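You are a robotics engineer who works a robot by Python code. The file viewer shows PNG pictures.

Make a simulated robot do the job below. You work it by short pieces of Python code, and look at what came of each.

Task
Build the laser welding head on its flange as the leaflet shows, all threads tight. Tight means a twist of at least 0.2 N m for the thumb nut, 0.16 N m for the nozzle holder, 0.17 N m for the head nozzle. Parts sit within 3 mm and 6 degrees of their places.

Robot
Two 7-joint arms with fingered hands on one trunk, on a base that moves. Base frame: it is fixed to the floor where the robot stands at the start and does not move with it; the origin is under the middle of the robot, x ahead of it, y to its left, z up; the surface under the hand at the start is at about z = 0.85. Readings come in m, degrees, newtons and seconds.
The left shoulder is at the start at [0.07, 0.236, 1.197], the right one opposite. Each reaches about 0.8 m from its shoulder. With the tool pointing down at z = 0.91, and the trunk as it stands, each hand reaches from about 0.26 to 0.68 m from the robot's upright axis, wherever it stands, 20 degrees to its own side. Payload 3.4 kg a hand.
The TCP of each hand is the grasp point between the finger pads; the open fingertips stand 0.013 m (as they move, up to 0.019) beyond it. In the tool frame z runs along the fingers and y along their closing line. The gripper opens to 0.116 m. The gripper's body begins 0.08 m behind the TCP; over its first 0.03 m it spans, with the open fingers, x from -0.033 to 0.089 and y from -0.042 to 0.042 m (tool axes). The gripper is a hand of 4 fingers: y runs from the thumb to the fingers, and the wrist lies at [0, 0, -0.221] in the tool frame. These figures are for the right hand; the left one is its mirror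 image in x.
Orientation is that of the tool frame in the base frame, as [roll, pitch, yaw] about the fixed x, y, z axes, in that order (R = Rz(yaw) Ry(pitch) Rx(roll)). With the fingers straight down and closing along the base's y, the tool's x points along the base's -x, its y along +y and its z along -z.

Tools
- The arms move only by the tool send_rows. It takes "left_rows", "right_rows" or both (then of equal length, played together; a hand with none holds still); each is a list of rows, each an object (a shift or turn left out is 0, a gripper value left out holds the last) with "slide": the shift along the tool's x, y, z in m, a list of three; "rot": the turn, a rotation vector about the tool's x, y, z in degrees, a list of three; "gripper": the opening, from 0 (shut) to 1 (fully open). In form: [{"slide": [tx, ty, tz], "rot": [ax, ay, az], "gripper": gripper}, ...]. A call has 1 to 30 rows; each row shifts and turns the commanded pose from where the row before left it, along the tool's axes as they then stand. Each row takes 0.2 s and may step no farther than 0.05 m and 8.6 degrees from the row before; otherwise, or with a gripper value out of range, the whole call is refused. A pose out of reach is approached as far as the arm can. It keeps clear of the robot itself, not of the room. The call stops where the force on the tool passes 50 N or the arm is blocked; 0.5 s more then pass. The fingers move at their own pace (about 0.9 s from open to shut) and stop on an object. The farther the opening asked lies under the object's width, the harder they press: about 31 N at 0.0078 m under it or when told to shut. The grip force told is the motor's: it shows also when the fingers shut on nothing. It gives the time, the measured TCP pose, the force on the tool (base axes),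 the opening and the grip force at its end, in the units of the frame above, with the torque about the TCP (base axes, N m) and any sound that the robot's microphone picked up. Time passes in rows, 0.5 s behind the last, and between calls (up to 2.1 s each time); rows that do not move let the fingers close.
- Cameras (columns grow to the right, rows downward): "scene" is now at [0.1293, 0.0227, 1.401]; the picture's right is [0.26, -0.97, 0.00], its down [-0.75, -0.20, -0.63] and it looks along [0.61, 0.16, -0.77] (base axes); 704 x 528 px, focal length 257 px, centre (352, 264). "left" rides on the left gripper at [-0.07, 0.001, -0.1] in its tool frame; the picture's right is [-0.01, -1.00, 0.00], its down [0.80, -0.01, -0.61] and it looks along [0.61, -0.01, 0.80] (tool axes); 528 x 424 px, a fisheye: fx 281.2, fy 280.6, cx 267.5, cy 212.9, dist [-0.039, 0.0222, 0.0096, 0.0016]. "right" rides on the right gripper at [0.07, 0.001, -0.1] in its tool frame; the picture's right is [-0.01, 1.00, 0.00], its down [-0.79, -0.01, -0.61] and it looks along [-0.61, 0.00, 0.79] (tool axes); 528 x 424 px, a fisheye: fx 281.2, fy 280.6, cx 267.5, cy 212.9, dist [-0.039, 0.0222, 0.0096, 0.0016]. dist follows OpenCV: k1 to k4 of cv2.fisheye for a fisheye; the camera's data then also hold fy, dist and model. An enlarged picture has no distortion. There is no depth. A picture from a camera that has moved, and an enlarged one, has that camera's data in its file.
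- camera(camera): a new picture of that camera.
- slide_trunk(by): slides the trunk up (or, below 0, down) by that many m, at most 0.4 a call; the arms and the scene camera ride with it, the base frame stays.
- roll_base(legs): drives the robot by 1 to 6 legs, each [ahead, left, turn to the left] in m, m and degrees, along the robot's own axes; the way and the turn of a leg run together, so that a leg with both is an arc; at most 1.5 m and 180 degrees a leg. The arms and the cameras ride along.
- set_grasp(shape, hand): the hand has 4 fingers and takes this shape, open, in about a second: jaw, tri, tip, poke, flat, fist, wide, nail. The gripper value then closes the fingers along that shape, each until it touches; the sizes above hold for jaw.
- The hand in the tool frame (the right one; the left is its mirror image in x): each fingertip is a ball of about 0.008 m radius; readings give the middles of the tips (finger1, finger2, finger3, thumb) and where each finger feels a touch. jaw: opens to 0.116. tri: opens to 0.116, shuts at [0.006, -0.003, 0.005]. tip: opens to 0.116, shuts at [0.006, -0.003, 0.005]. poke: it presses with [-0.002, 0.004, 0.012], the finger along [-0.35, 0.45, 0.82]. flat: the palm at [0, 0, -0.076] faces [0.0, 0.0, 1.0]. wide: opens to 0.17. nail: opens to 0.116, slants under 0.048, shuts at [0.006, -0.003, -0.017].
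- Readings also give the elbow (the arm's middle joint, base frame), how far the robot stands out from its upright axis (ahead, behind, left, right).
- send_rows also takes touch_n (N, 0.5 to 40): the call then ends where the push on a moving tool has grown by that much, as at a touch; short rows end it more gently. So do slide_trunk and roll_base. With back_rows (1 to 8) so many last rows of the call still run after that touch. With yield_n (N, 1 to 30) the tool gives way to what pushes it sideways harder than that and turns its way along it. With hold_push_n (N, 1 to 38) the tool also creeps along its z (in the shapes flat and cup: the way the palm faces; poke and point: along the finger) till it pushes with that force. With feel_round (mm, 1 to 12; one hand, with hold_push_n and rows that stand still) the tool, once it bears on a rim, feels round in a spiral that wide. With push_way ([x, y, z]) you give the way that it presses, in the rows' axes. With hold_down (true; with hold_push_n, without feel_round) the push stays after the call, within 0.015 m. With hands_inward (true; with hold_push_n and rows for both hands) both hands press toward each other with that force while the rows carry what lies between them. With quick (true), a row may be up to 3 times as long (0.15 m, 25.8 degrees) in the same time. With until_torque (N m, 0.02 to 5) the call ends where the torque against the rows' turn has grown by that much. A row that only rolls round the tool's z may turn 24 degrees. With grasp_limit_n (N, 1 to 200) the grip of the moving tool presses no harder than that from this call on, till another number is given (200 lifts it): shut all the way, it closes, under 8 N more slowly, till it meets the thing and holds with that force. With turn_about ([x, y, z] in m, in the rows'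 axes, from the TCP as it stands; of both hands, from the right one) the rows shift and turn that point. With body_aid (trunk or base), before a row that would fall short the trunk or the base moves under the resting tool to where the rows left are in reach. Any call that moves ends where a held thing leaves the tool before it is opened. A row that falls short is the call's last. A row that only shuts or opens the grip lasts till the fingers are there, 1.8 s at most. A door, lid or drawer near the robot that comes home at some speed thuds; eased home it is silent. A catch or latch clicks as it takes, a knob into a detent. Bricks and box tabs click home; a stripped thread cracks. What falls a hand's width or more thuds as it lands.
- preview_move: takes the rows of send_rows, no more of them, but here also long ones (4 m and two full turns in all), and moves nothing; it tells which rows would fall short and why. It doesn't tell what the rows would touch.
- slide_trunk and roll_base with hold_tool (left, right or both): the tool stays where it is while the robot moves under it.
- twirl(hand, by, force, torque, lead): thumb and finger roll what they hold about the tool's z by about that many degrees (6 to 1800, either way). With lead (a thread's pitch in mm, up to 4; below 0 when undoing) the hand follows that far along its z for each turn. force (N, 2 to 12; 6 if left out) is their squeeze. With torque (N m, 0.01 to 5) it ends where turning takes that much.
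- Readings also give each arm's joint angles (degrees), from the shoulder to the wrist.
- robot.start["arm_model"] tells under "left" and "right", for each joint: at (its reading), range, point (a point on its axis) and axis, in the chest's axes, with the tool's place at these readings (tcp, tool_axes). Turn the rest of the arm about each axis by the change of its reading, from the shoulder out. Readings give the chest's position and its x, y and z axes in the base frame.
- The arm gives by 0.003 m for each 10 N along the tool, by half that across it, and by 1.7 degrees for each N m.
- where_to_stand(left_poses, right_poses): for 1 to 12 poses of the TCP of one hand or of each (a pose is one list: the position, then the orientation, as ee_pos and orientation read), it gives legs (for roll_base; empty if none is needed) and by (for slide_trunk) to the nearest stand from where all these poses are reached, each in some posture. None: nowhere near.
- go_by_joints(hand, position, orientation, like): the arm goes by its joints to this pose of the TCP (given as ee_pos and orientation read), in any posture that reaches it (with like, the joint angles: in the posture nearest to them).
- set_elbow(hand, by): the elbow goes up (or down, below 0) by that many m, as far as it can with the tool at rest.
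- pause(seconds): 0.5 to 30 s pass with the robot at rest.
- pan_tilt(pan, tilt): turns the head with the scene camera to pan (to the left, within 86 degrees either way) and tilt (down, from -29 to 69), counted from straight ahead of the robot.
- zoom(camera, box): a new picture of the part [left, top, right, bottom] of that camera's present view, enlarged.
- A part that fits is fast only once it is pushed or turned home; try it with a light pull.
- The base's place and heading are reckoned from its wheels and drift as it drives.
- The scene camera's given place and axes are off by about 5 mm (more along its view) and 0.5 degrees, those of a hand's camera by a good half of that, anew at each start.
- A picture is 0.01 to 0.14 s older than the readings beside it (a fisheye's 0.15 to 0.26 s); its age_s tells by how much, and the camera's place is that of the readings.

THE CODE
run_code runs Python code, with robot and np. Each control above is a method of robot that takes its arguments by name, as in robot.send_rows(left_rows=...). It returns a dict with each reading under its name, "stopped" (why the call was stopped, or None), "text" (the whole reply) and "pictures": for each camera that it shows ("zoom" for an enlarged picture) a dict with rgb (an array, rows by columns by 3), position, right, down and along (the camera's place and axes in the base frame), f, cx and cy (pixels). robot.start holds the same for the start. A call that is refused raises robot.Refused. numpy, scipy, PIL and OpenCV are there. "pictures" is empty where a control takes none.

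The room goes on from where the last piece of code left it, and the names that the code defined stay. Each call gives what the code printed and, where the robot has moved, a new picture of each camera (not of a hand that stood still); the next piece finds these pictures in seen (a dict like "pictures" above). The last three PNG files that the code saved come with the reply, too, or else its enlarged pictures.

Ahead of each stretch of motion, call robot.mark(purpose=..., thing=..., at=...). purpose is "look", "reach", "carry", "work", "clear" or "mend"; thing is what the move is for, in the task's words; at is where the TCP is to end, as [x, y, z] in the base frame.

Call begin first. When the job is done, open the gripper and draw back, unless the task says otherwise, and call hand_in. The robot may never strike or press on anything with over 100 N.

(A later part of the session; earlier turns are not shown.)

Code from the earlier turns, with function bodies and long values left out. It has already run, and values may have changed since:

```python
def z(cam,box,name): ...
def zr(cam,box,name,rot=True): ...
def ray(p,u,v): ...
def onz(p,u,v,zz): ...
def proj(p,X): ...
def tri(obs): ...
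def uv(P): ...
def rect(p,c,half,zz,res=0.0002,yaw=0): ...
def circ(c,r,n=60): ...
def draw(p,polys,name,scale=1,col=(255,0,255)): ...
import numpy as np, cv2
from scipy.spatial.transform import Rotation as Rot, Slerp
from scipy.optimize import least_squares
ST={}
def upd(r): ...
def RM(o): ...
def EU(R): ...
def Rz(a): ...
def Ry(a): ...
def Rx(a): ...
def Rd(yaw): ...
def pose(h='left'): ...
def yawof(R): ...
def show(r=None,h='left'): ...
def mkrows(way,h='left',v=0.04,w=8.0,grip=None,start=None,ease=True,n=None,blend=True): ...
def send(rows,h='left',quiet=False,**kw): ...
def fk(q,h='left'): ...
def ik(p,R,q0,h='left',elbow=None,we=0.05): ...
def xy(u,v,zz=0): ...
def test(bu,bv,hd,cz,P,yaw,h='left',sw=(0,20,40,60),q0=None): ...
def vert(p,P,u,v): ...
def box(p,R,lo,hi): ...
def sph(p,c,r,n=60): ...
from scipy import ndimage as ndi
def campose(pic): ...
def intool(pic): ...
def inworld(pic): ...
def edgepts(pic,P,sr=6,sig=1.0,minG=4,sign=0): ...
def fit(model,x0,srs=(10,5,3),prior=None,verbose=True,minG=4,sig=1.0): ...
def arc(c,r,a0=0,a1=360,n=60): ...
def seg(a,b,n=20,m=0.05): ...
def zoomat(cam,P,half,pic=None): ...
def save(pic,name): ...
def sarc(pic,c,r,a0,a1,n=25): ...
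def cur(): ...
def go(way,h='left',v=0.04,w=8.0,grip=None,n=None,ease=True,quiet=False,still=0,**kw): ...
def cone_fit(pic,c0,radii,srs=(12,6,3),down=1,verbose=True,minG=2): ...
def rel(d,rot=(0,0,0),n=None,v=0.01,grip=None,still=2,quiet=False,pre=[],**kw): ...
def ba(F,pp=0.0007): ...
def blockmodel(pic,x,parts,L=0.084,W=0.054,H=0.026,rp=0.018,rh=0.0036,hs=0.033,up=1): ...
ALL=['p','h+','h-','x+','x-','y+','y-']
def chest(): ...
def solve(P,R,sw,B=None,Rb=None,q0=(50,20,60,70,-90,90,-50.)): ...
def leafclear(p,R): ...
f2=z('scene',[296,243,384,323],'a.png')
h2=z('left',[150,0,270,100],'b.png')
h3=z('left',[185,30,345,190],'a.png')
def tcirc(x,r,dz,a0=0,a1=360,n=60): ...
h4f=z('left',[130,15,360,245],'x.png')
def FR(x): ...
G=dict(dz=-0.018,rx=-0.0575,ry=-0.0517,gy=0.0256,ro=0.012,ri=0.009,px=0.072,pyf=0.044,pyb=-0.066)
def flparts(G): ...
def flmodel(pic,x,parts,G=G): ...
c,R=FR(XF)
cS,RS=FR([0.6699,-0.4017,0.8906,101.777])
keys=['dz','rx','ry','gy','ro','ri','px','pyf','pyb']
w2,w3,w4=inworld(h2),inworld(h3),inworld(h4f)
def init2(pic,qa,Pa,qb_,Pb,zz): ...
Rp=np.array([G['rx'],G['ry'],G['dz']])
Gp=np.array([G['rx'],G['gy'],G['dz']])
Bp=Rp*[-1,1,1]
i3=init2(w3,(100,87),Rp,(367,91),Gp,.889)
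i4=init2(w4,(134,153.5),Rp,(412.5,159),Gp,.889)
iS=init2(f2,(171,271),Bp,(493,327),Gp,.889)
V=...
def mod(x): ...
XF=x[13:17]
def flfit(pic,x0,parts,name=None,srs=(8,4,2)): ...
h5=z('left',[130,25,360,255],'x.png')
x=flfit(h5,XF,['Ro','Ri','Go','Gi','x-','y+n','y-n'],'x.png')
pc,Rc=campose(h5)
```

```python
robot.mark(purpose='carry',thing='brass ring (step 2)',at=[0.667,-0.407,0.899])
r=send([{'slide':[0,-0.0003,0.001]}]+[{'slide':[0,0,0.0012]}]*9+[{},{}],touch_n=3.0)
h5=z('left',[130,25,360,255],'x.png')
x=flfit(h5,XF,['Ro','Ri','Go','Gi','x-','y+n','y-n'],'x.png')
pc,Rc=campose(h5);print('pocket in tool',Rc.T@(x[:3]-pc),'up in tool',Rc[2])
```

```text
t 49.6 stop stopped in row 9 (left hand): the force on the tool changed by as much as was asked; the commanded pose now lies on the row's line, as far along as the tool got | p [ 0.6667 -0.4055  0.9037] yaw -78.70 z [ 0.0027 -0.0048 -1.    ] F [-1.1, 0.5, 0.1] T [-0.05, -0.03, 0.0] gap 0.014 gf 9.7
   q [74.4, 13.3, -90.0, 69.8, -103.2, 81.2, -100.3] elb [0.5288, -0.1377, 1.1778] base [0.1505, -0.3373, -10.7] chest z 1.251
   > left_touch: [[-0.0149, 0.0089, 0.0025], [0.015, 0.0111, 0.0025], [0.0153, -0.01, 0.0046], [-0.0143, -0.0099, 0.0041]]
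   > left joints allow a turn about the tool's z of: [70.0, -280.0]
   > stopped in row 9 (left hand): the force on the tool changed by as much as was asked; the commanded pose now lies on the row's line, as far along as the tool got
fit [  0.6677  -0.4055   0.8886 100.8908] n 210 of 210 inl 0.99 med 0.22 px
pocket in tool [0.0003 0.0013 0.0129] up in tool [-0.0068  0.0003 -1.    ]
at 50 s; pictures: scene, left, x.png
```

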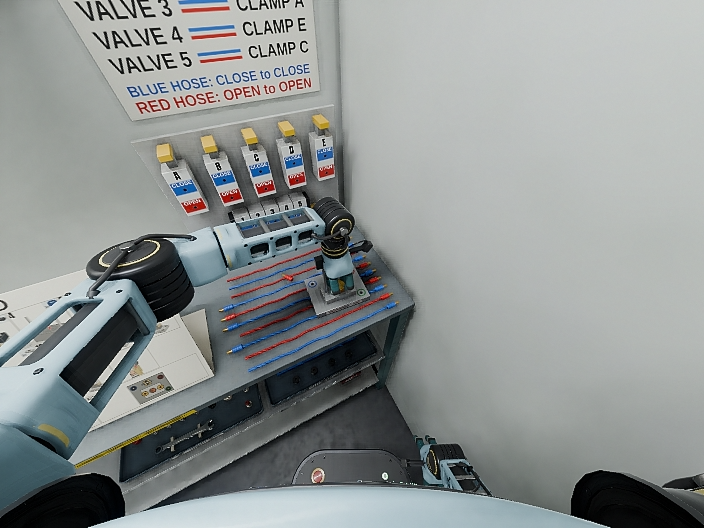

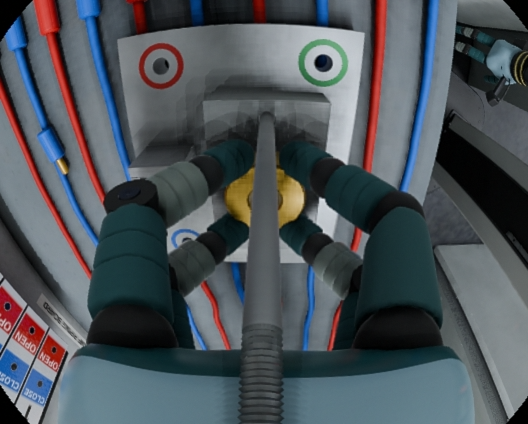

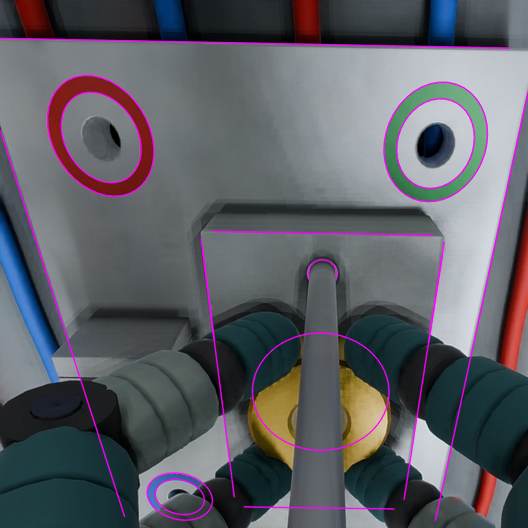

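```python
robot.mark(purpose='clear',thing='brass ring (step 2)',at=[0.667,-0.406,1.04])
r=send([{'slide':[0,0,-0.0008],'gripper':0.25},{},{'slide':[0,0,-0.005]},{'slide':[0,0,-0.01]},{'slide':[0,0,-0.015]}]+[{'slide':[0,0,-0.025]}]*4+[{'slide':[0,0,-0.01]},{}])
f6=z('scene',[310,258,366,308],'a.png');h6=z('left',[205,45,325,165],'b.png')
def jac(q):
    m=robot.start['arm_model']['left'];R=np.eye(3);t=np.zeros(3);ax=[];pt=[]
    for i in range(7):
        p_=np.array(m['point'][i]);a_=np.array(m['axis'][i]);a_=a_/np.linalg.norm(a_);pt.append(R@p_+t);ax.append(R@a_)
        Ri=Rot.from_rotvec(a_*np.radians(q[i]-m['at'][i])).as_matrix();t=t+R@(p_-Ri@p_);R=R@Ri
    P=R@np.array(m['tcp'])+t
    return P,R@np.array(m['tool_axes']).T,np.array([np.concatenate([np.cross(a,P-p_),a]) for a,p_ in zip(ax,pt)]).T,np.array(pt)
def simq(q,dP,dR,n=60,lam=0.01):
    q=np.array(q,float);P0,R0,_,_=jac(q);rv=Rot.from_matrix(dR).as_rotvec();rg=np.array(robot.start['arm_model']['left']['range'])
    for s in np.linspace(0,1,n)[1:]:
        for _ in range(2):
            P,R,J,pt=jac(q);e=np.concatenate([P0+s*np.array(dP)-P,Rot.from_matrix(Rot.from_rotvec(rv*s).as_matrix()@R0@R.T).as_rotvec()])
            q=np.clip(q+np.degrees(J.T@np.linalg.solve(J@J.T+lam**2*np.eye(6),e)),rg[:,0],rg[:,1])
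    return q
print(simq([-15.6,89.2,42.5,109.5,-81.3,115.5,-69],[0.098,0.022,-0.171],Rz(-75)),'was [-46,110.3,29.7,90.2,-75.5,72.2,-154.3]')
print(simq([49.8,72.4,-33.1,123.7,-89.4,111.0,-114.2],[0.061,-0.21,0],Rz(0)),'was [88.5,35.1,-77.4,105.2,-88.3,101.6,-90.2]')
print(simq([85.1,15.1,-83.4,75.7,-96.3,94.1,-97.7],[0,0,-0.098],Rz(0)),'was [76.6,14.5,-88.7,72.7,-102.0,84.0,-99.1]')
```

```text
t 52.9 stop None | p [ 0.6679 -0.4071  1.0442] yaw -78.70 z [ 0.001  -0.0051 -1.    ] F [-0.1, 0.9, -0.2] T [0.02, 0.04, 0.02] gap 0.0284 gf 0.0
   q [86.9, 15.1, -82.7, 75.4, -94.7, 95.3, -97.9] elb [0.5358, -0.1274, 1.2388] base [0.1505, -0.3373, -10.7] chest z 1.2511
   > left joints allow a turn about the tool's z of: [70.0, -270.0]
[ -46.9131  109.4593   31.426    90.4121  -76.1481   73.0678 -154.2543] was [-46,110.3,29.7,90.2,-75.5,72.2,-154.3]
[ 73.1716  29.3606 -59.0585 104.544  -99.4735 114.7158 -90.7746] was [88.5,35.1,-77.4,105.2,-88.3,101.6,-90.2]
[  76.5407   13.8172  -88.7435   71.9064 -102.2387   84.2247  -99.199 ] was [76.6,14.5,-88.7,72.7,-102.0,84.0,-99.1]
at 53 s; pictures: scene, left, a.png, b.png
```

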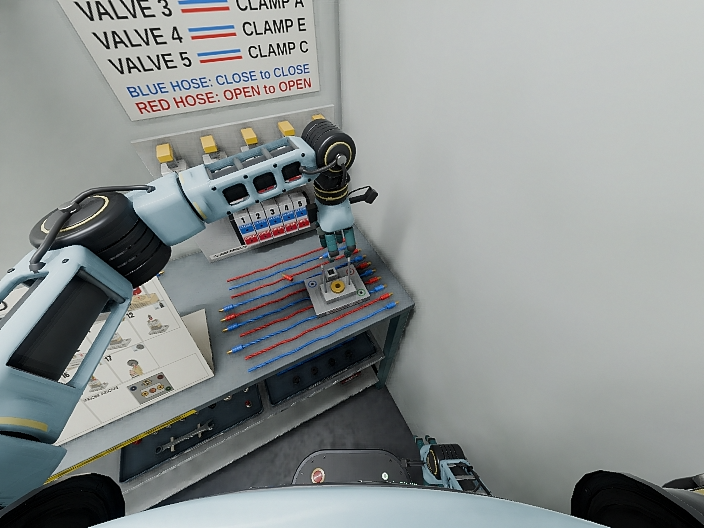

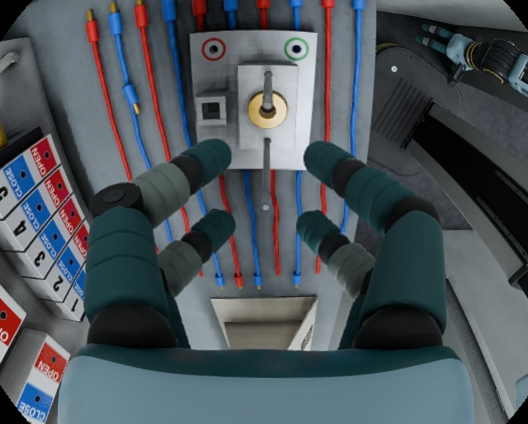

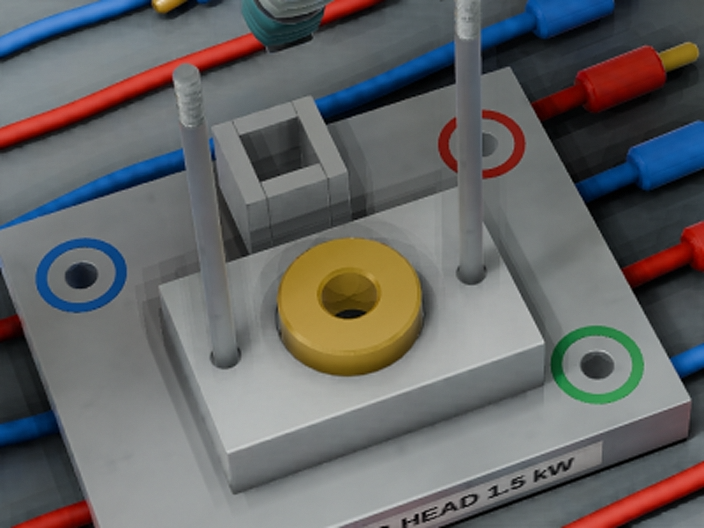

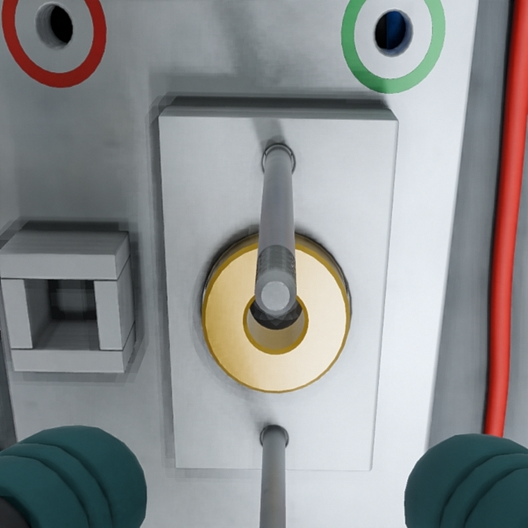

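```python
xs=flfit(f6,[0.6699,-0.4017,0.8905,101.77],['Bo','Bi','Go','Gi','x+','y+','x-'],srs=(4,2))
x,pl=cone_fit(f6,xs[:3]+[0,0,0.009],[(.017,0,0,360),(.008,0,0,360)],srs=(3,2));print('ring top over boss',x-xs[:3])
c=onz(f6,349.5,292,xs[2]+0.009);print(vert(f6,xs[:3],349.5,292)[0]-xs[:3])
def simpath(q,way,B,Rb,start,n=25,lam=0.01):
    q=np.array(q,float);rg=np.array(robot.start['arm_model']['left']['range']);out=[]
    P0,R0,_,_=jac(q);off=P0-Rb.T@(start[0]-B)
    a=start
    for b in way:
        sl=Slerp([0,1],Rot.from_matrix([a[1],b[1]]))
        for s in np.linspace(0,1,n)[1:]:
            Pw=np.array(a[0])*(1-s)+s*np.array(b[0]);Rw=sl(s).as_matrix()
            for _ in range(2):
                P,R,J,pt=jac(q);e=np.concatenate([Rb.T@(Pw-B)+off-P,Rot.from_matrix(Rb.T@Rw@R.T).as_rotvec()])
                Jp=J.T@np.linalg.inv(J@J.T+lam**2*np.eye(6));m=14
                g=np.maximum(rg[:,0]+m-q,0)-np.maximum(q-(rg[:,1]-m),0)
                q=np.clip(q+np.degrees(Jp@e)+(np.eye(7)-Jp@J)@g*0.3,rg[:,0],rg[:,1])
            P,R,J,pt=jac(q)
            out.append((q.copy(),uv(Rb@pt[3]+B),np.linalg.norm(Rb.T@(Pw-B)+off-P),leafclear(Pw,Rw),Pw,Rw))
        a=b
    return q,out
def rep(out):
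    Q=np.array([o[0] for o in out]);E=np.array([o[1] for o in out])
    print('  q end',np.round(Q[-1]),'q2max %.0f q1min %.0f q4max %.0f q5min %.0f q6max %.0f q7 %.0f..%.0f'%(Q[:,1].max(),Q[:,0].min(),Q[:,3].max(),Q[:,4].min(),Q[:,5].max(),Q[:,6].min(),Q[:,6].max()),'elbow vmax %.3f'%E[:,1].max(),'err %.4f leaf %.3f'%(max(o[2] for o in out),min(o[3] for o in out)))
B,Rb=chest();p,R=cur()
C=np.array([0.50,0.05,1.09]);Bf=B*[1,1,0]
qC,out=simpath(ST['left_joint angles'],[(Bf+Rb@C,Rd(-78))],B,Rb,(p,R));rep(out);print(uv(Bf+Rb@C))
for vb in (-0.05,0.05,0.15):
    Bn=xy(0.065,vb,B[2]);st=(Bn*[1,1,0]+Rb@C,Rd(-78));print(vb,'drive clear',leafclear(xy(uv(st[0])[0],0,1.09),Rd(-78)))
    way=[(xy(0.52,0.22,1.06),Rd(-20)),(xy(0.615,0.414,0.96),Rd(32.8))]
    q,out=simpath(qC,way,Bn,Rb,st);rep(out)
    q,out=simpath(q,[(xy(0.615,0.414,0.88),Rd(32.8)),(xy(0.60,0.40,0.96),Rd(25)),way[0],st],Bn,Rb,way[1]);rep(out)
```

```text
fit [  0.6698  -0.4017   0.8909 101.8165] n 230 of 230 inl 1.00 med 0.05 px
fit [ 0.6702 -0.4018  0.8994] n 115 of 120 inl 0.98 med 0.26 px
ring top over boss [ 0.0005 -0.0001  0.0085]
[-0.     -0.0002  0.0096]
  q end [ 90.  20. -80.  81. -91. 100. -96.] q2max 20 q1min 87 q4max 81 q5min -94 q6max 100 q7 -98..-96 elbow vmax -0.246 err 0.0000 leaf 0.281
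[ 0.5332 -0.5439  1.089 ]
-0.05 drive clear 0.035325667880704646
  q end [ 77. 102. -93.  78. -84.  75. -71.] q2max 113 q1min 77 q4max 130 q5min -91 q6max 101 q7 -92..-71 elbow vmax 0.402 err 0.0000 leaf 0.024
  q end [ 90.  20. -79.  81. -92. 101. -96.] q2max 114 q1min 72 q4max 130 q5min -92 q6max 101 q7 -96..-71 elbow vmax 0.403 err 0.0000 leaf 0.024
0.05 drive clear 0.035325667880704646
  q end [ 74. 101. -89.  95. -88.  76. -52.] q2max 103 q1min 74 q4max 131 q5min -91 q6max 101 q7 -92..-52 elbow vmax 0.491 err 0.0000 leaf 0.024
  q end [ 90.  20. -79.  81. -92. 101. -96.] q2max 104 q1min 69 q4max 131 q5min -92 q6max 101 q7 -96..-52 elbow vmax 0.493 err 0.0000 leaf 0.024
0.15 drive clear 0.035325667880704646
  q end [ 73.  93. -85. 104. -92.  78. -35.] q2max 93 q1min 73 q4max 126 q5min -93 q6max 100 q7 -93..-35 elbow vmax 0.571 err 0.0000 leaf 0.024
  q end [ 90.  20. -79.  81. -91. 100. -96.] q2max 94 q1min 66 q4max 126 q5min -95 q6max 101 q7 -96..-35 elbow vmax 0.574 err 0.0000 leaf 0.024
at 53 s; pictures: none, as the robot has not moved
```

```python
def basepose(): b=ST['robot x, y, heading'];return np.array([b[0],b[1],0.]),b[2]
def drive(u,v,hd=-10.5,quiet=False):
    P,h=basepose();d=Rz(-h)@(xy(u,v)-P);t=hd-h
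    if abs(t)<1.0: t=0.0
    d=Rz(-t/2)@d
    r=upd(robot.roll_base(legs=[[float(d[0]),float(d[1]),float(t)]]))
    P,h=basepose();print('base',uv(P)[:2],h,'stop',r['stopped'],'t',r['time'], [l for l in r['text'].split('\n') if 'sound' in l or 'bump' in l])
    return r
def carrypose(zz=1.10,x=0.495,y=0.05):
    P,h=basepose();return P+Rz(h)@np.array([x,y,zz])
robot.mark(purpose='reach',thing='black block (step 3)',at=[0.487,0.559,0.96])
r=go([(carrypose(),Rd(-78))],v=0.03,grip=0.57,quiet=True)
r=drive(0.065,0.08)
r=upd(robot.pan_tilt(pan=22,tilt=50));show(r)
S1=robot.camera(camera='scene')['pictures']['scene']
s5=zoomat('scene',[0.487,0.559,0.88],0.12,S1);save(s5,'a.png')
```

```text
base [0.065  0.0701] -11.2 stop None t 57.2 []
t 58.5 stop None | p [0.5448 0.0414 1.1007] yaw -78.60 z [-0.0007  0.0034 -1.    ] F [0.3, 0.2, 1.2] T [-0.02, -0.05, -0.01] gap 0.0661 gf 0.1
   q [91.3, 21.4, -79.0, 84.6, -89.9, 101.8, -94.0] elb [0.4352, 0.3178, 1.261] base [0.0446, 0.0845, -11.2] chest z 1.2517
at 58 s; pictures: scene, right, left, a.png
```

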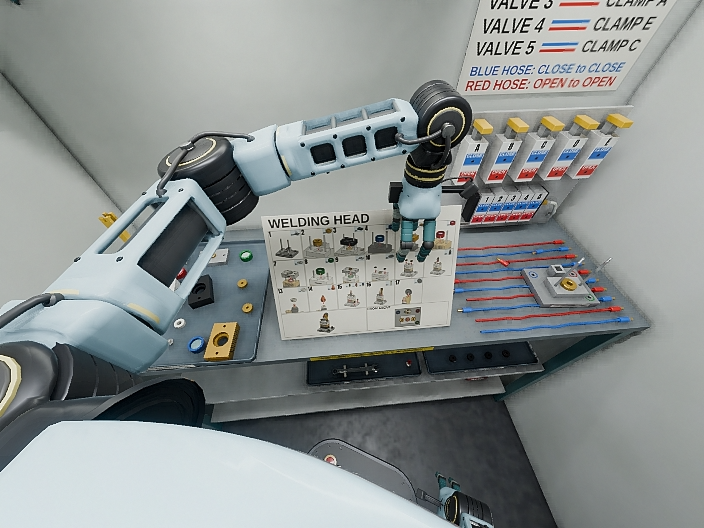

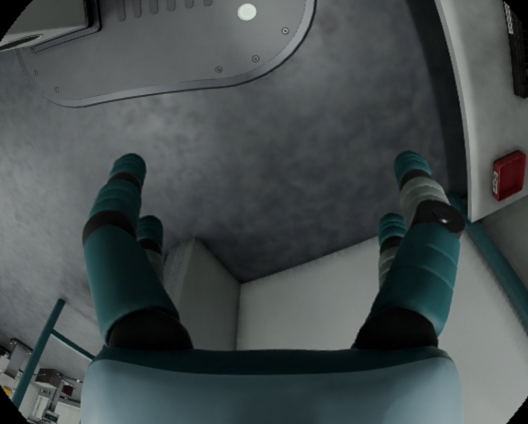

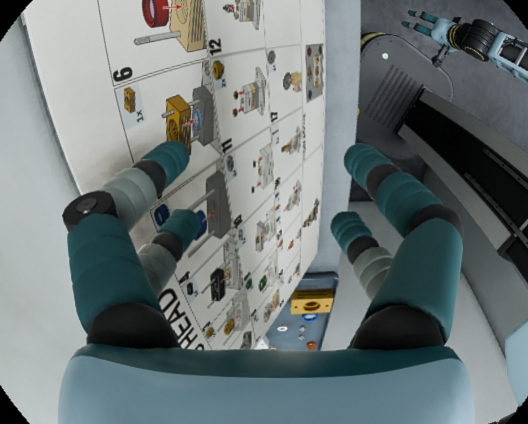

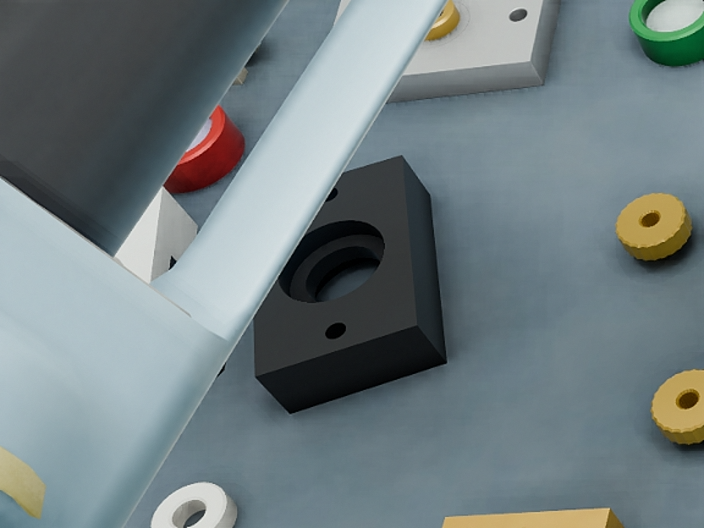

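```python
def plan(way,grip=None,v=0.042,check=True):
    B,Rb=chest();st=cur()
    q,out=simpath(ST['left_joint angles'],way,B,Rb,st);rep(out)
    rows=mkrows(way,v=v,grip=grip,start=st)
    t=robot.preview_move(left_rows=rows[:30])['text'].split('\n')[0];print('  ',len(rows),t)
    return rows,t.startswith('every')
def run(way,grip=None,v=0.042,still=2,**kw):
    rows,ok=plan(way,grip,v)
    if not ok: print('NOT RUN');return None
    r=send(rows+[{} for _ in range(still)],**kw);p,R=cur();print('   cam-pose',p,'yaw %.2f'%yawof(R),'z',R[:,2]);return r
r=run([(xy(0.525,0.24,1.09),Rd(-10)),([0.488,0.561,0.975],Rd(32.8)),([0.488,0.561,0.935],Rd(32.8))],grip=0.57)
k1=z('left',[165,45,365,245],'a.png')
```

```text
q end [ 76. 100. -95.  97. -90.  72. -50.] q2max 104 q1min 76 q4max 130 q5min -90 q6max 102 q7 -91..-50 elbow vmax 0.506 err 0.0000 leaf 0.035
   17 every row is in reach
t 63.1 stop None | p [0.4889 0.5601 0.938 ] yaw 32.90 z [-0.0019  0.0029 -1.    ] F [0.4, -0.4, 0.1] T [-0.01, 0.0, -0.05] gap 0.0661 gf 0.0
   q [67.9, 100.0, -86.6, 97.1, -88.7, 71.3, -48.8] elb [0.1976, 0.5725, 1.2602] base [0.0446, 0.0845, -11.2] chest z 1.2497
   > left_mean force: [0.21, 0.04, -0.06]
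   > right_mean force: [0.02, 0.2, 0.06]
   > left joints allow a turn about the tool's z of: [120.0, -220.0]
   cam-pose [0.4888 0.5596 0.9382] yaw 32.82 z [ 0.0024  0.0047 -1.    ]
at 63 s; pictures: scene, left, a.png
```

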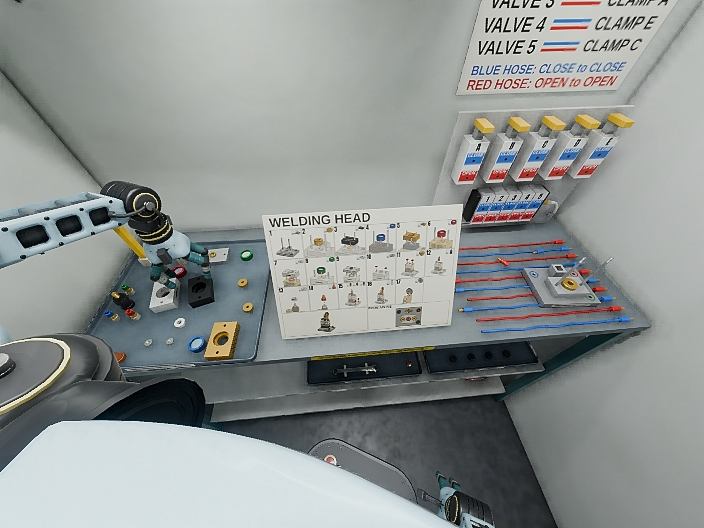

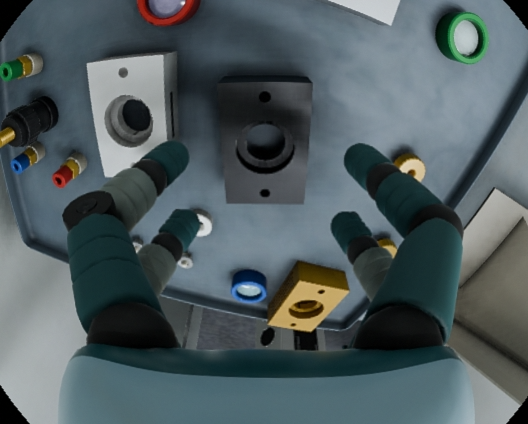

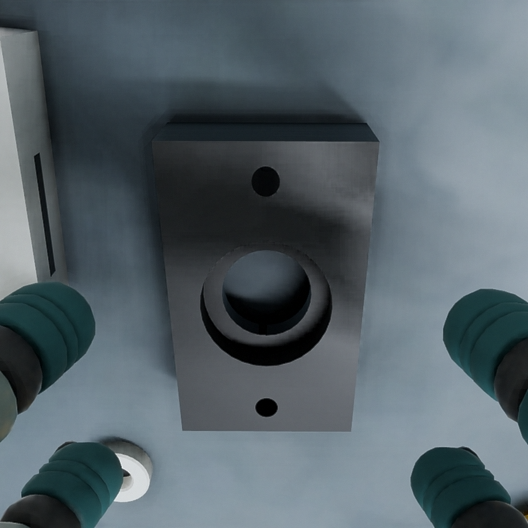

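```python
def blockfit(pic,qa,qb_,ztop,parts=ALL,name=None,srs=(6,3,2),**kw):
    w=inworld(pic);a=onz(w,*qa,ztop);b=onz(w,*qb_,ztop);ang=np.degrees(np.arctan2(*(a-b)[1::-1]))
    mod=lambda x:blockmodel(w,x,parts,rp=0.0183,rh=0.0033,**kw)
    x=fit(mod,[*(a+b)/2,ang],srs=srs,minG=1.5)
    if name: draw(w,[m[1] for m in mod(x)],name,1)
    return x
XB=blockfit(k1,(265.5,181),(266.5,407.5),0.8805,name='a.png')
w=inworld(k1);c,R=FR(XB);print('bottom',vert(w,c+R@[.042,.027,0],168,123.5),vert(w,c+R@[.042,-.027,0],367,123.5))
# socket
cS,RS=FR([0.6699,-0.4017,0.8905,101.77]);c3,R3=FR([0.6679,-0.4057,0.8905,100.93])
def flcam(pic,x):
    c,R=FR(x);q=dict(pic);q['position']=R.T@(pic['position']-c)
    for k in('right','down','along'):q[k]=R.T@pic[k]
    return q
a=flcam(f2,[0.6699,-0.4017,0.8905,101.77]);b=flcam(inworld(h3),[0.6679,-0.4057,0.8905,100.93])
print(tri([(a,316,159),(b,56,267)]),tri([(a,337,207),(b,152,267)]),tri([(a,274,227),(b,156,359)]),tri([(a,252,178),(b,69,358)]))
print('inner',tri([(a,307,173),(b,76,287)]),tri([(a,281,212),(b,137,341)]))
```

```text
fit [ 0.4872  0.5612  0.8812 33.2406] n 203 of 208 inl 0.98 med 0.22 px
bottom (array([0.5074, 0.6064, 0.8559]), np.float64(0.00043267939249786407)) (array([0.5369, 0.5617, 0.8565]), np.float64(0.00013590543802516778))
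(array([-0.0142, -0.0655,  0.0063]), [0.0003, 0.0003]) (array([-0.014 , -0.0373,  0.0062]), [0.0006, 0.0006]) (array([ 0.0138, -0.0382,  0.0058]), [0.0001, 0.0001]) (array([ 0.014 , -0.0663,  0.0057]), [0.0, 0.0])
inner (array([-0.0083, -0.0606,  0.0053]), [0.0003, 0.0003]) (array([ 0.0084, -0.044 ,  0.0058]), [0.0005, 0.0005])
at 63 s; pictures: a.png
```

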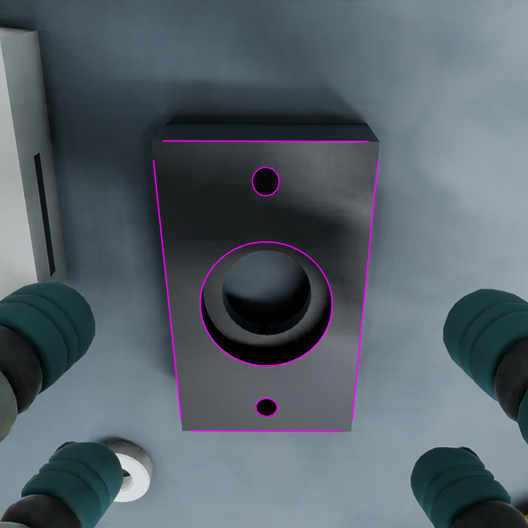

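```python
def grab(P,yaw,force,dz_via=0.015,v=0.014,grip=None,R=None):
    R=Rd(yaw) if R is None else R
    rows=mkrows([(np.array(P)+[0,0,dz_via],R),(P,R)],v=v,start=cur(),grip=grip)
    r=send(rows+[{},{'gripper':0.0},{},{}],grasp_limit_n=force);print('   tips',r['left_fingertips']);return r
P=XB[:3]-[0,0,0.0045]
robot.mark(purpose='reach',thing='black block (step 3)',at=P.tolist())
r=grab(P,XB[3],25)
k2=z('left',[140,70,390,320],'a.png')
```

```text
t 66.4 stop None | p [0.487  0.5619 0.8727] yaw 33.30 z [-0.0034 -0.0043 -1.    ] F [-0.3, 0.4, 0.1] T [0.03, 0.01, 0.01] gap 0.048 gf 25.2
   q [62.4, 94.8, -91.9, 91.4, -88.0, 60.6, -49.3] elb [0.2218, 0.5675, 1.245] base [0.0446, 0.0845, -11.2] chest z 1.2497
   > left_mean force: [0.07, -0.19, -0.03]
   > left_touch: [[-0.0191, 0.0284, 0.0044], [0.0192, 0.0275, 0.0048], [0.0194, -0.0268, 0.0045], [-0.0186, -0.0261, 0.0037]]
   > right_mean force: [0.13, -0.17, 0.27]
   > left joints allow a turn about the tool's z of: [120.0, -220.0]
   tips [[-0.0185, 0.0315, 0.0045], [0.0202, 0.0319, 0.0048], [0.0187, -0.0323, 0.004], [-0.0191, -0.0318, 0.0036]]
at 66 s; pictures: scene, left, a.png
```

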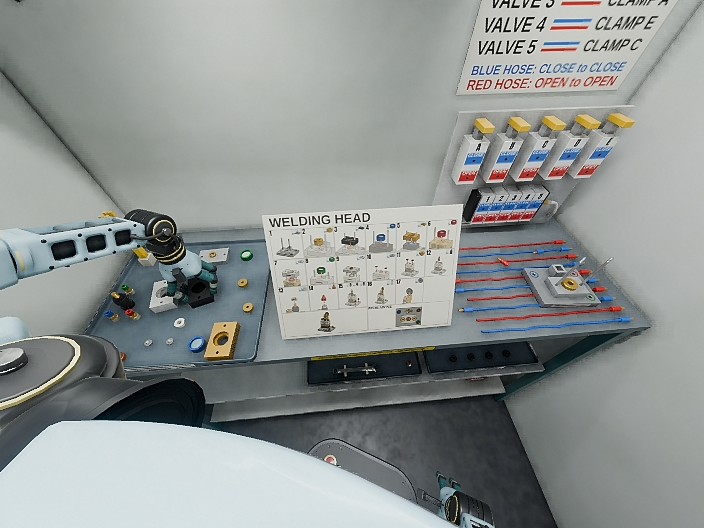

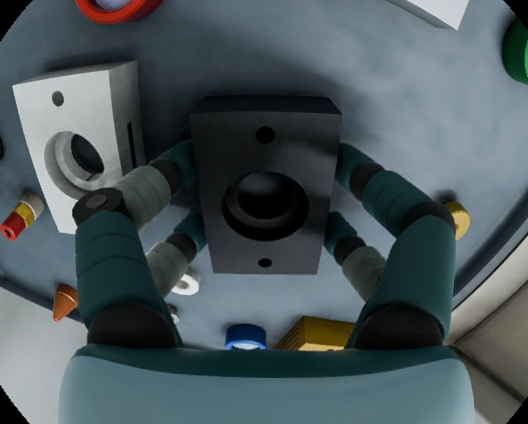

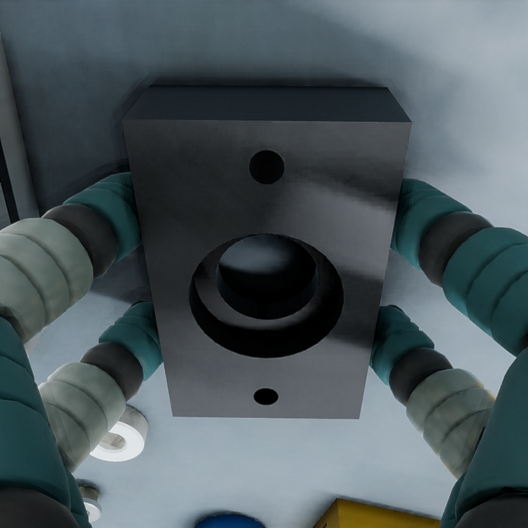

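```python
robot.mark(purpose='carry',thing='black block (step 3)',at=[0.668,-0.406,1.04])
p,R=cur()
r=run([(p+[0,0,0.05],R),(xy(0.56,0.36,1.01),Rd(15)),(xy(0.52,0.24,1.085),Rd(-15)),(carrypose(1.105,0.49,0.05),Rd(-78))],still=0)
if r and not r['stopped']:
    r=drive(0.062,-0.365);show(r)
    hA=z('left',[120,0,400,200],'a.png')
    fA=zoomat('scene',[0.67,-0.402,0.92],0.1);save(fA,'b.png')
```

```text
q end [ 92.  21. -79.  85. -89. 102. -92.] q2max 109 q1min 63 q4max 131 q5min -89 q6max 105 q7 -92..-49 elbow vmax 0.514 err 0.0000 leaf 0.038
   18 every row is in reach
t 71.3 stop None | p [0.5345 0.0381 1.1073] yaw -78.00 z [ 0.0021 -0.0013 -1.    ] F [-0.7, 1.1, -2.7] T [-0.01, -0.01, 0.02] gap 0.048 gf 24.8
   q [91.7, 21.7, -78.1, 86.9, -89.3, 102.4, -91.2] elb [0.4357, 0.3201, 1.2628] base [0.0446, 0.0845, -11.2] chest z 1.2497
   > left_touch: [[-0.0192, 0.0276, 0.0037], [0.0193, 0.0268, 0.0042], [0.0193, -0.027, 0.0037], [-0.0186, -0.0256, 0.0035]]
   > left joints allow a turn about the tool's z of: [80.0, -260.0]
   cam-pose [0.5335 0.0378 1.1072] yaw -78.05 z [ 0.0031 -0.0018 -1.    ]
base [ 0.0625 -0.3668] -11.4 stop None t 74.1 []
t 74.1 stop None | p [ 0.6415 -0.3801  1.1082] yaw -78.00 z [ 0.0021 -0.0013 -1.    ] F [-0.6, 0.6, -2.7] T [0.0, -0.02, -0.04] gap 0.048 gf 25.3
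   q [91.8, 21.7, -78.1, 87.0, -89.2, 102.5, -91.1] elb [0.5441, -0.0976, 1.2647] base [0.1553, -0.3381, -11.4] chest z 1.2495
   > left_touch: [[-0.0194, 0.0276, 0.0039], [0.0188, 0.0273, 0.0052], [0.0192, -0.0275, 0.004], [-0.0187, -0.0261, 0.0043]]
at 74 s; pictures: scene, right, left, a.png, b.png
```

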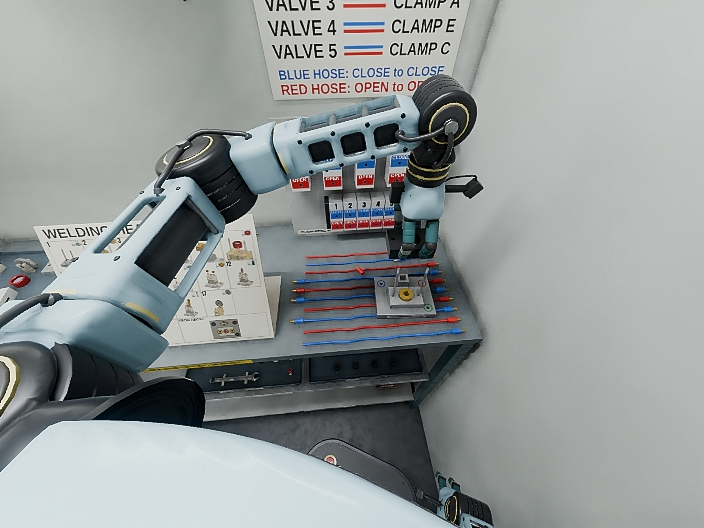

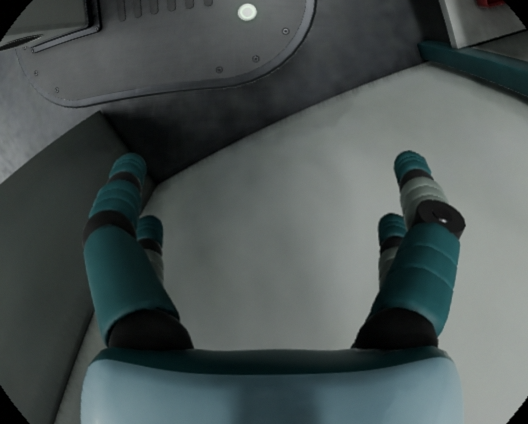

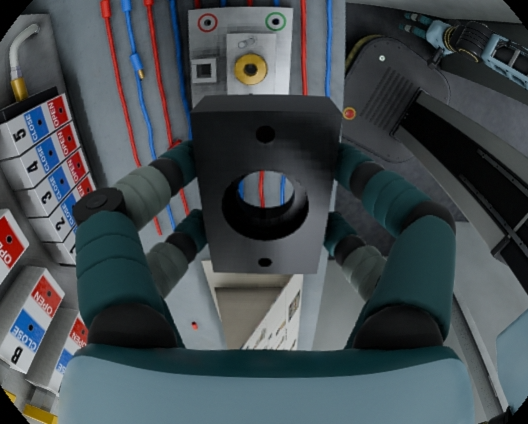

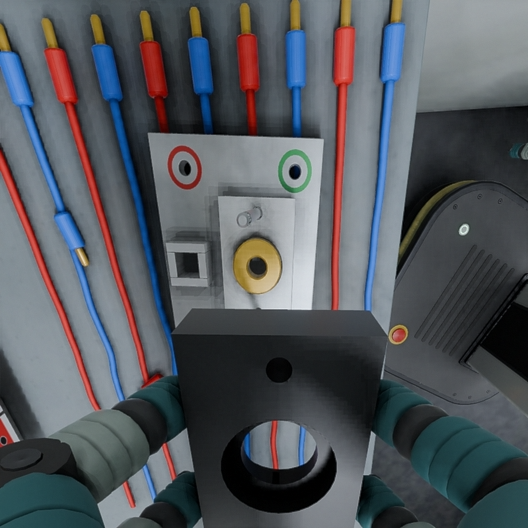

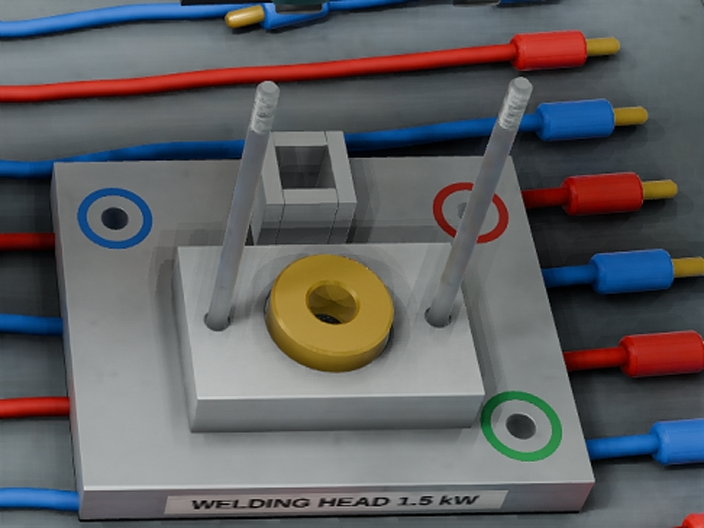

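```python
lib3=r'''
def P6(x):
    return np.array(x[:3]),Rot.from_rotvec([x[4],x[5],0]).as_matrix()@Rz(x[3])
def sil(pic,c,R,pt,r,z0,z1,n=20):
    """two silhouette lines of a cylinder with axis R[:,2] through local pt"""
    a=c+R@np.array([pt[0],pt[1],0.]);ax=R[:,2];d=pic['position']-a;d=d-ax*(d@ax);L=np.linalg.norm(d);d/=L;s=np.cross(ax,d)
    k=r/L;out=[]
    for sg in (1,-1):
        o=a+r*(d*k+sg*s*np.sqrt(max(1-k*k,0)));out.append(seg(o+ax*z0,o+ax*z1,n,0))
    return out
def findring(pic,col,near,rad):
    im=pic['rgb'].astype(float);r,g,b=im[...,0],im[...,1],im[...,2]
    m={'R':(r>1.5*g)&(r>1.5*b)&(r>50),'G':(g>1.15*r)&(g>1.06*b)&(g>50),'B':(b>1.5*r)&(b>1.15*g)&(b>60)}[col]
    lab,n=ndi.label(m);best=None
    for i,sl in enumerate(ndi.find_objects(lab)):
        k=lab[sl]==i+1
        if k.sum()<30: continue
        f=ndi.binary_fill_holes(k)
        if f.sum()<1.4*k.sum(): continue
        cy,cx=ndi.center_of_mass(f);q=np.array([cx+sl[1].start+.5,cy+sl[0].start+.5]);d=np.linalg.norm(q-near)
        if d<rad and(best is None or d<best[0]):best=(d,q)
    return None if best is None else best[1]
def flinit(w,x0):
    c,R=FR(x0);pts={'R':[G['rx'],G['ry'],G['dz']],'G':[G['rx'],G['gy'],G['dz']],'B':[-G['rx'],G['ry'],G['dz']]};obs=[]
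    for k,P in pts.items():
        q=findring(w,k,proj(w,c+R@P)[0],120)
        if q is not None: obs.append((np.array(P),q))
    if not obs: print('no ring found');return np.array(x0[:4])
    def f(x):
        c,R=FR(x);return np.concatenate([proj(w,c+R@P)[0]-q for P,q in obs]+[(x-x0[:4])/[.03,.03,.003,2]])
    return least_squares(f,np.array(x0[:4],float),x_scale='jac').x
def flmodel6(pic,x,parts):
    c,R=P6(x);P=flparts(G);out=[]
    for k in parts:
        if isinstance(k,str): out.append((pic,P[k]@R.T+c))
        elif k[0]=='rod': out+=[(pic,s) for s in sil(pic,c,R,(k[1]*.033,0),G['rod'],k[2],k[3])]
        elif k[0]=='tip': out.append((pic,arc([k[1]*.033,0,G['rodh']],G['tipr'],n=24)@R.T+c))
        elif k[0]=='pl': out.append((pic,np.array(k[1])@R.T+c))
    return out
def flfit6(pic,x0,parts,name=None,srs=(6,3,2),tilt=0.003,init=True,scale=1):
    w=inworld(pic) if pic['rgb'].shape[1]==528 else pic
    x=np.concatenate([flinit(w,np.array(x0,float)) if init else x0[:4],[0,0]])
    mod=lambda x:flmodel6(w,x,parts)
    x=fit(mod,x,srs=srs,minG=1.5,prior=[1,1,1,100,tilt*0.3,tilt*0.3])
    if name: draw(w,[m[1] for m in mod(x)],name,scale)
    return x
def blockparts(L=.084,W=.054,H=.026,rp=.0183):
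    return {'p':arc([0,0,0],rp),'h+':arc([.033,0,0],.0033,n=24),'h-':arc([-.033,0,0],.0033,n=24),
     'x+':seg([L/2,-W/2,0],[L/2,W/2,0]),'x-':seg([-L/2,-W/2,0],[-L/2,W/2,0]),'y+':seg([-L/2,W/2,0],[L/2,W/2,0],30),'y-':seg([-L/2,-W/2,0],[L/2,-W/2,0],30),
     'b-':seg([-L/2,-W/2,H],[-L/2,W/2,H])}
def heldblock(pic,x0,parts=('p','h+','h-','x+','x-','y+','y-','b-'),name=None,srs=(10,5,3,2),H=.026,**kw):
    t=intool(pic)
    def mod(x):
        c,R=P6(x);P=blockparts(H=x[6],**kw);return [(t,P[k]@R.T+c) for k in parts]
    x=fit(mod,list(x0[:6])+[H],srs=srs,minG=1.2,prior=[1,1,1,100,1,1,0.01])
    if name: draw(t,[m[1] for m in mod(x)],name,1)
    return x
'''
open('lib3.py','w').write(lib3);exec(lib3)
G.update(rod=0.003,rodh=0.112,tipr=0.002)
kb=z('left',[150,70,380,300],'x.png')
XH=heldblock(kb,[0,0.001,-0.008,0,0,0],name='a.png');print(np.degrees(XH[4:6]))
hB=z('left',[180,0,300,100],'x.png')
XF=flfit6(hB,[0.668,-0.406,0.89,101],['Ro','Ri','Go','Gi','x-','y+n','y-n'],'b.png')
xs=flfit6(fA,[0.67,-0.402,0.89,101.7],['Bo','Bi','Go','Gi','x+','y+','x-','X+','X-',('rod',1,0.01,0.09),('rod',-1,0.01,0.09)],'c.png',tilt=0.02)
# earlier close views: tilt and rod size
w=inworld(h6)
for pic,x0,parts in ((h6,[0.668,-0.406,0.89,101],['Ro','Gi','x-','x+','y+','y-',('rod',-1,0.01,0.09),('rod',1,0.01,0.04)]),(h3,[0.668,-0.406,0.89,101],['Ro','Ri','Go','Gi','x-','p',('rod',-1,0.01,0.09)]),(h4f,[0.668,-0.406,0.89,101],['Ro','Ri','Go','Gi','x-','Bi',('rod',-1,0.01,0.09)])):
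    x=flfit6(pic,x0,parts,tilt=0.05);print(np.degrees(x[4:]))
c,R=P6(flfit6(h6,[0.668,-0.406,0.89,101],['Ro','Gi','x-','x+','y+','y-',('rod',-1,0.01,0.09),('rod',1,0.01,0.04)],tilt=0.05))
def mod(x): return [(w,arc([-.033,0,x[0]],x[1],n=24)@R.T+c)]
fit(mod,[0.112,0.0018],srs=(5,3,2),minG=1)
```

```text
fit [-0.0008  0.0013 -0.0072 -0.0991  0.0098 -0.0006  0.026 ] n 235 of 228 inl 0.97 med 0.03 px
[ 0.5609 -0.0318]
fit [  0.6657  -0.4039   0.889  101.0065  -0.0001   0.0001] n 216 of 210 inl 0.94 med 0.02 px
fit [  0.6694  -0.4004   0.891  101.8259  -0.0014   0.0009] n 376 of 370 inl 0.97 med 0.23 px
no ring found
fit [  0.6666  -0.407    0.8898 100.9945  -0.0075   0.0012] n 237 of 260 inl 1.00 med 0.15 px
[-0.427   0.0666]
fit [  0.668   -0.4057   0.8905 100.9619  -0.0024   0.0018] n 283 of 280 inl 0.96 med 0.24 px
[-0.1385  0.101 ]
fit [  0.6682  -0.4071   0.8914 101.0197   0.0042   0.0012] n 264 of 260 inl 0.98 med 0.03 px
[0.2416 0.0685]
no ring found
fit [  0.6666  -0.407    0.8898 100.9945  -0.0075   0.0012] n 237 of 260 inl 1.00 med 0.15 px
fit [0.1091 0.002 ] n 23 of 24 inl 0.83 med 0.68 px
at 74 s; pictures: x.png, b.png, c.png
```

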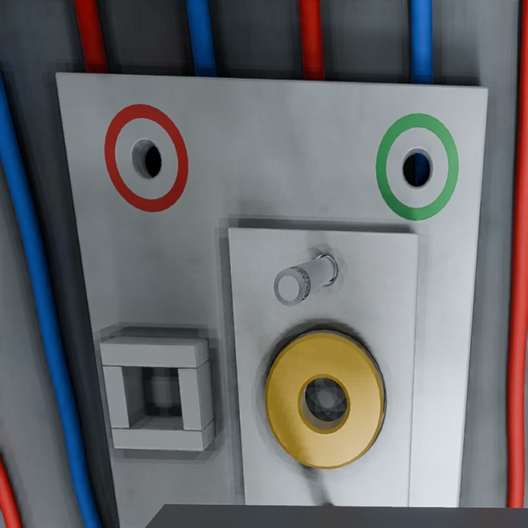

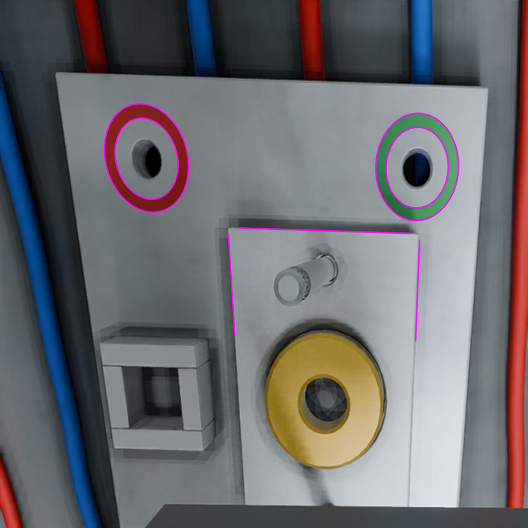

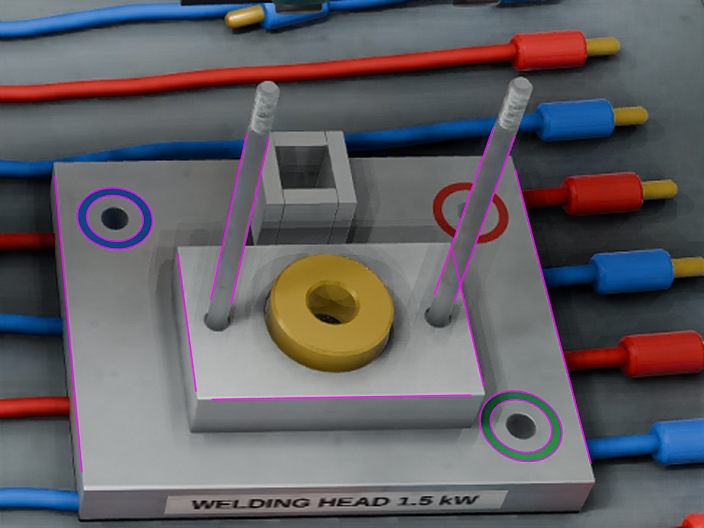

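```python
G.update(rodh=0.110)
FLIP=np.diag([1.,-1,-1])
def toolfor(XF,XH,local,yaw=0):
    """tool pose that puts the held part's frame (z down) at local point of the flange frame"""
    c,R=P6(XF);cb,Rb=P6(XH);Rt=R@Rz(yaw)@FLIP@Rb.T
    return c+R@np.array(local)-Rt@cb,Rt
robot.mark(purpose='carry',thing='black block (step 3)',at=[0.666,-0.404,1.054])
r=go([toolfor(XF,XH,[0,0,0.110+0.035+0.026])],v=0.015,still=2)
hC=z('left',[185,10,345,130],'x.png')
XF=flfit6(hC,XF,['Ro','Ri','Go','Gi','x-',('rod',-1,0.01,0.09),('tip',-1)],'b.png',tilt=0.02,scale=2)
```

```text
t 76.0 stop None | p [ 0.6653 -0.4025  1.0528] yaw -79.10 z [ 0.0148  0.0064 -0.9999] F [-0.9, 0.1, -1.7] T [0.0, 0.03, 0.03] gap 0.048 gf 24.8
   q [87.8, 16.4, -82.2, 78.6, -94.4, 96.7, -96.1] elb [0.5442, -0.1264, 1.2447] base [0.1553, -0.3381, -11.4] chest z 1.2504
   > left_mean force: [0.3, -0.2, -2.68]
   > left_touch: [[-0.0189, 0.0271, 0.0041], [0.0197, 0.0267, 0.0048], [0.0191, -0.0277, 0.004], [-0.0195, -0.0273, 0.0038]]
   > right_mean force: [0.12, 0.04, 0.23]
   > left joints allow a turn about the tool's z of: [70.0, -270.0]
   cam-pose [ 0.6648 -0.403   1.0538] yaw -79.08 z [ 0.0128  0.0047 -0.9999]
fit [  0.6681  -0.4045   0.8898 101.0728   0.0121   0.0009] n 250 of 244 inl 0.89 med 0.24 px
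at 76 s; pictures: scene, left, x.png, b.png
```

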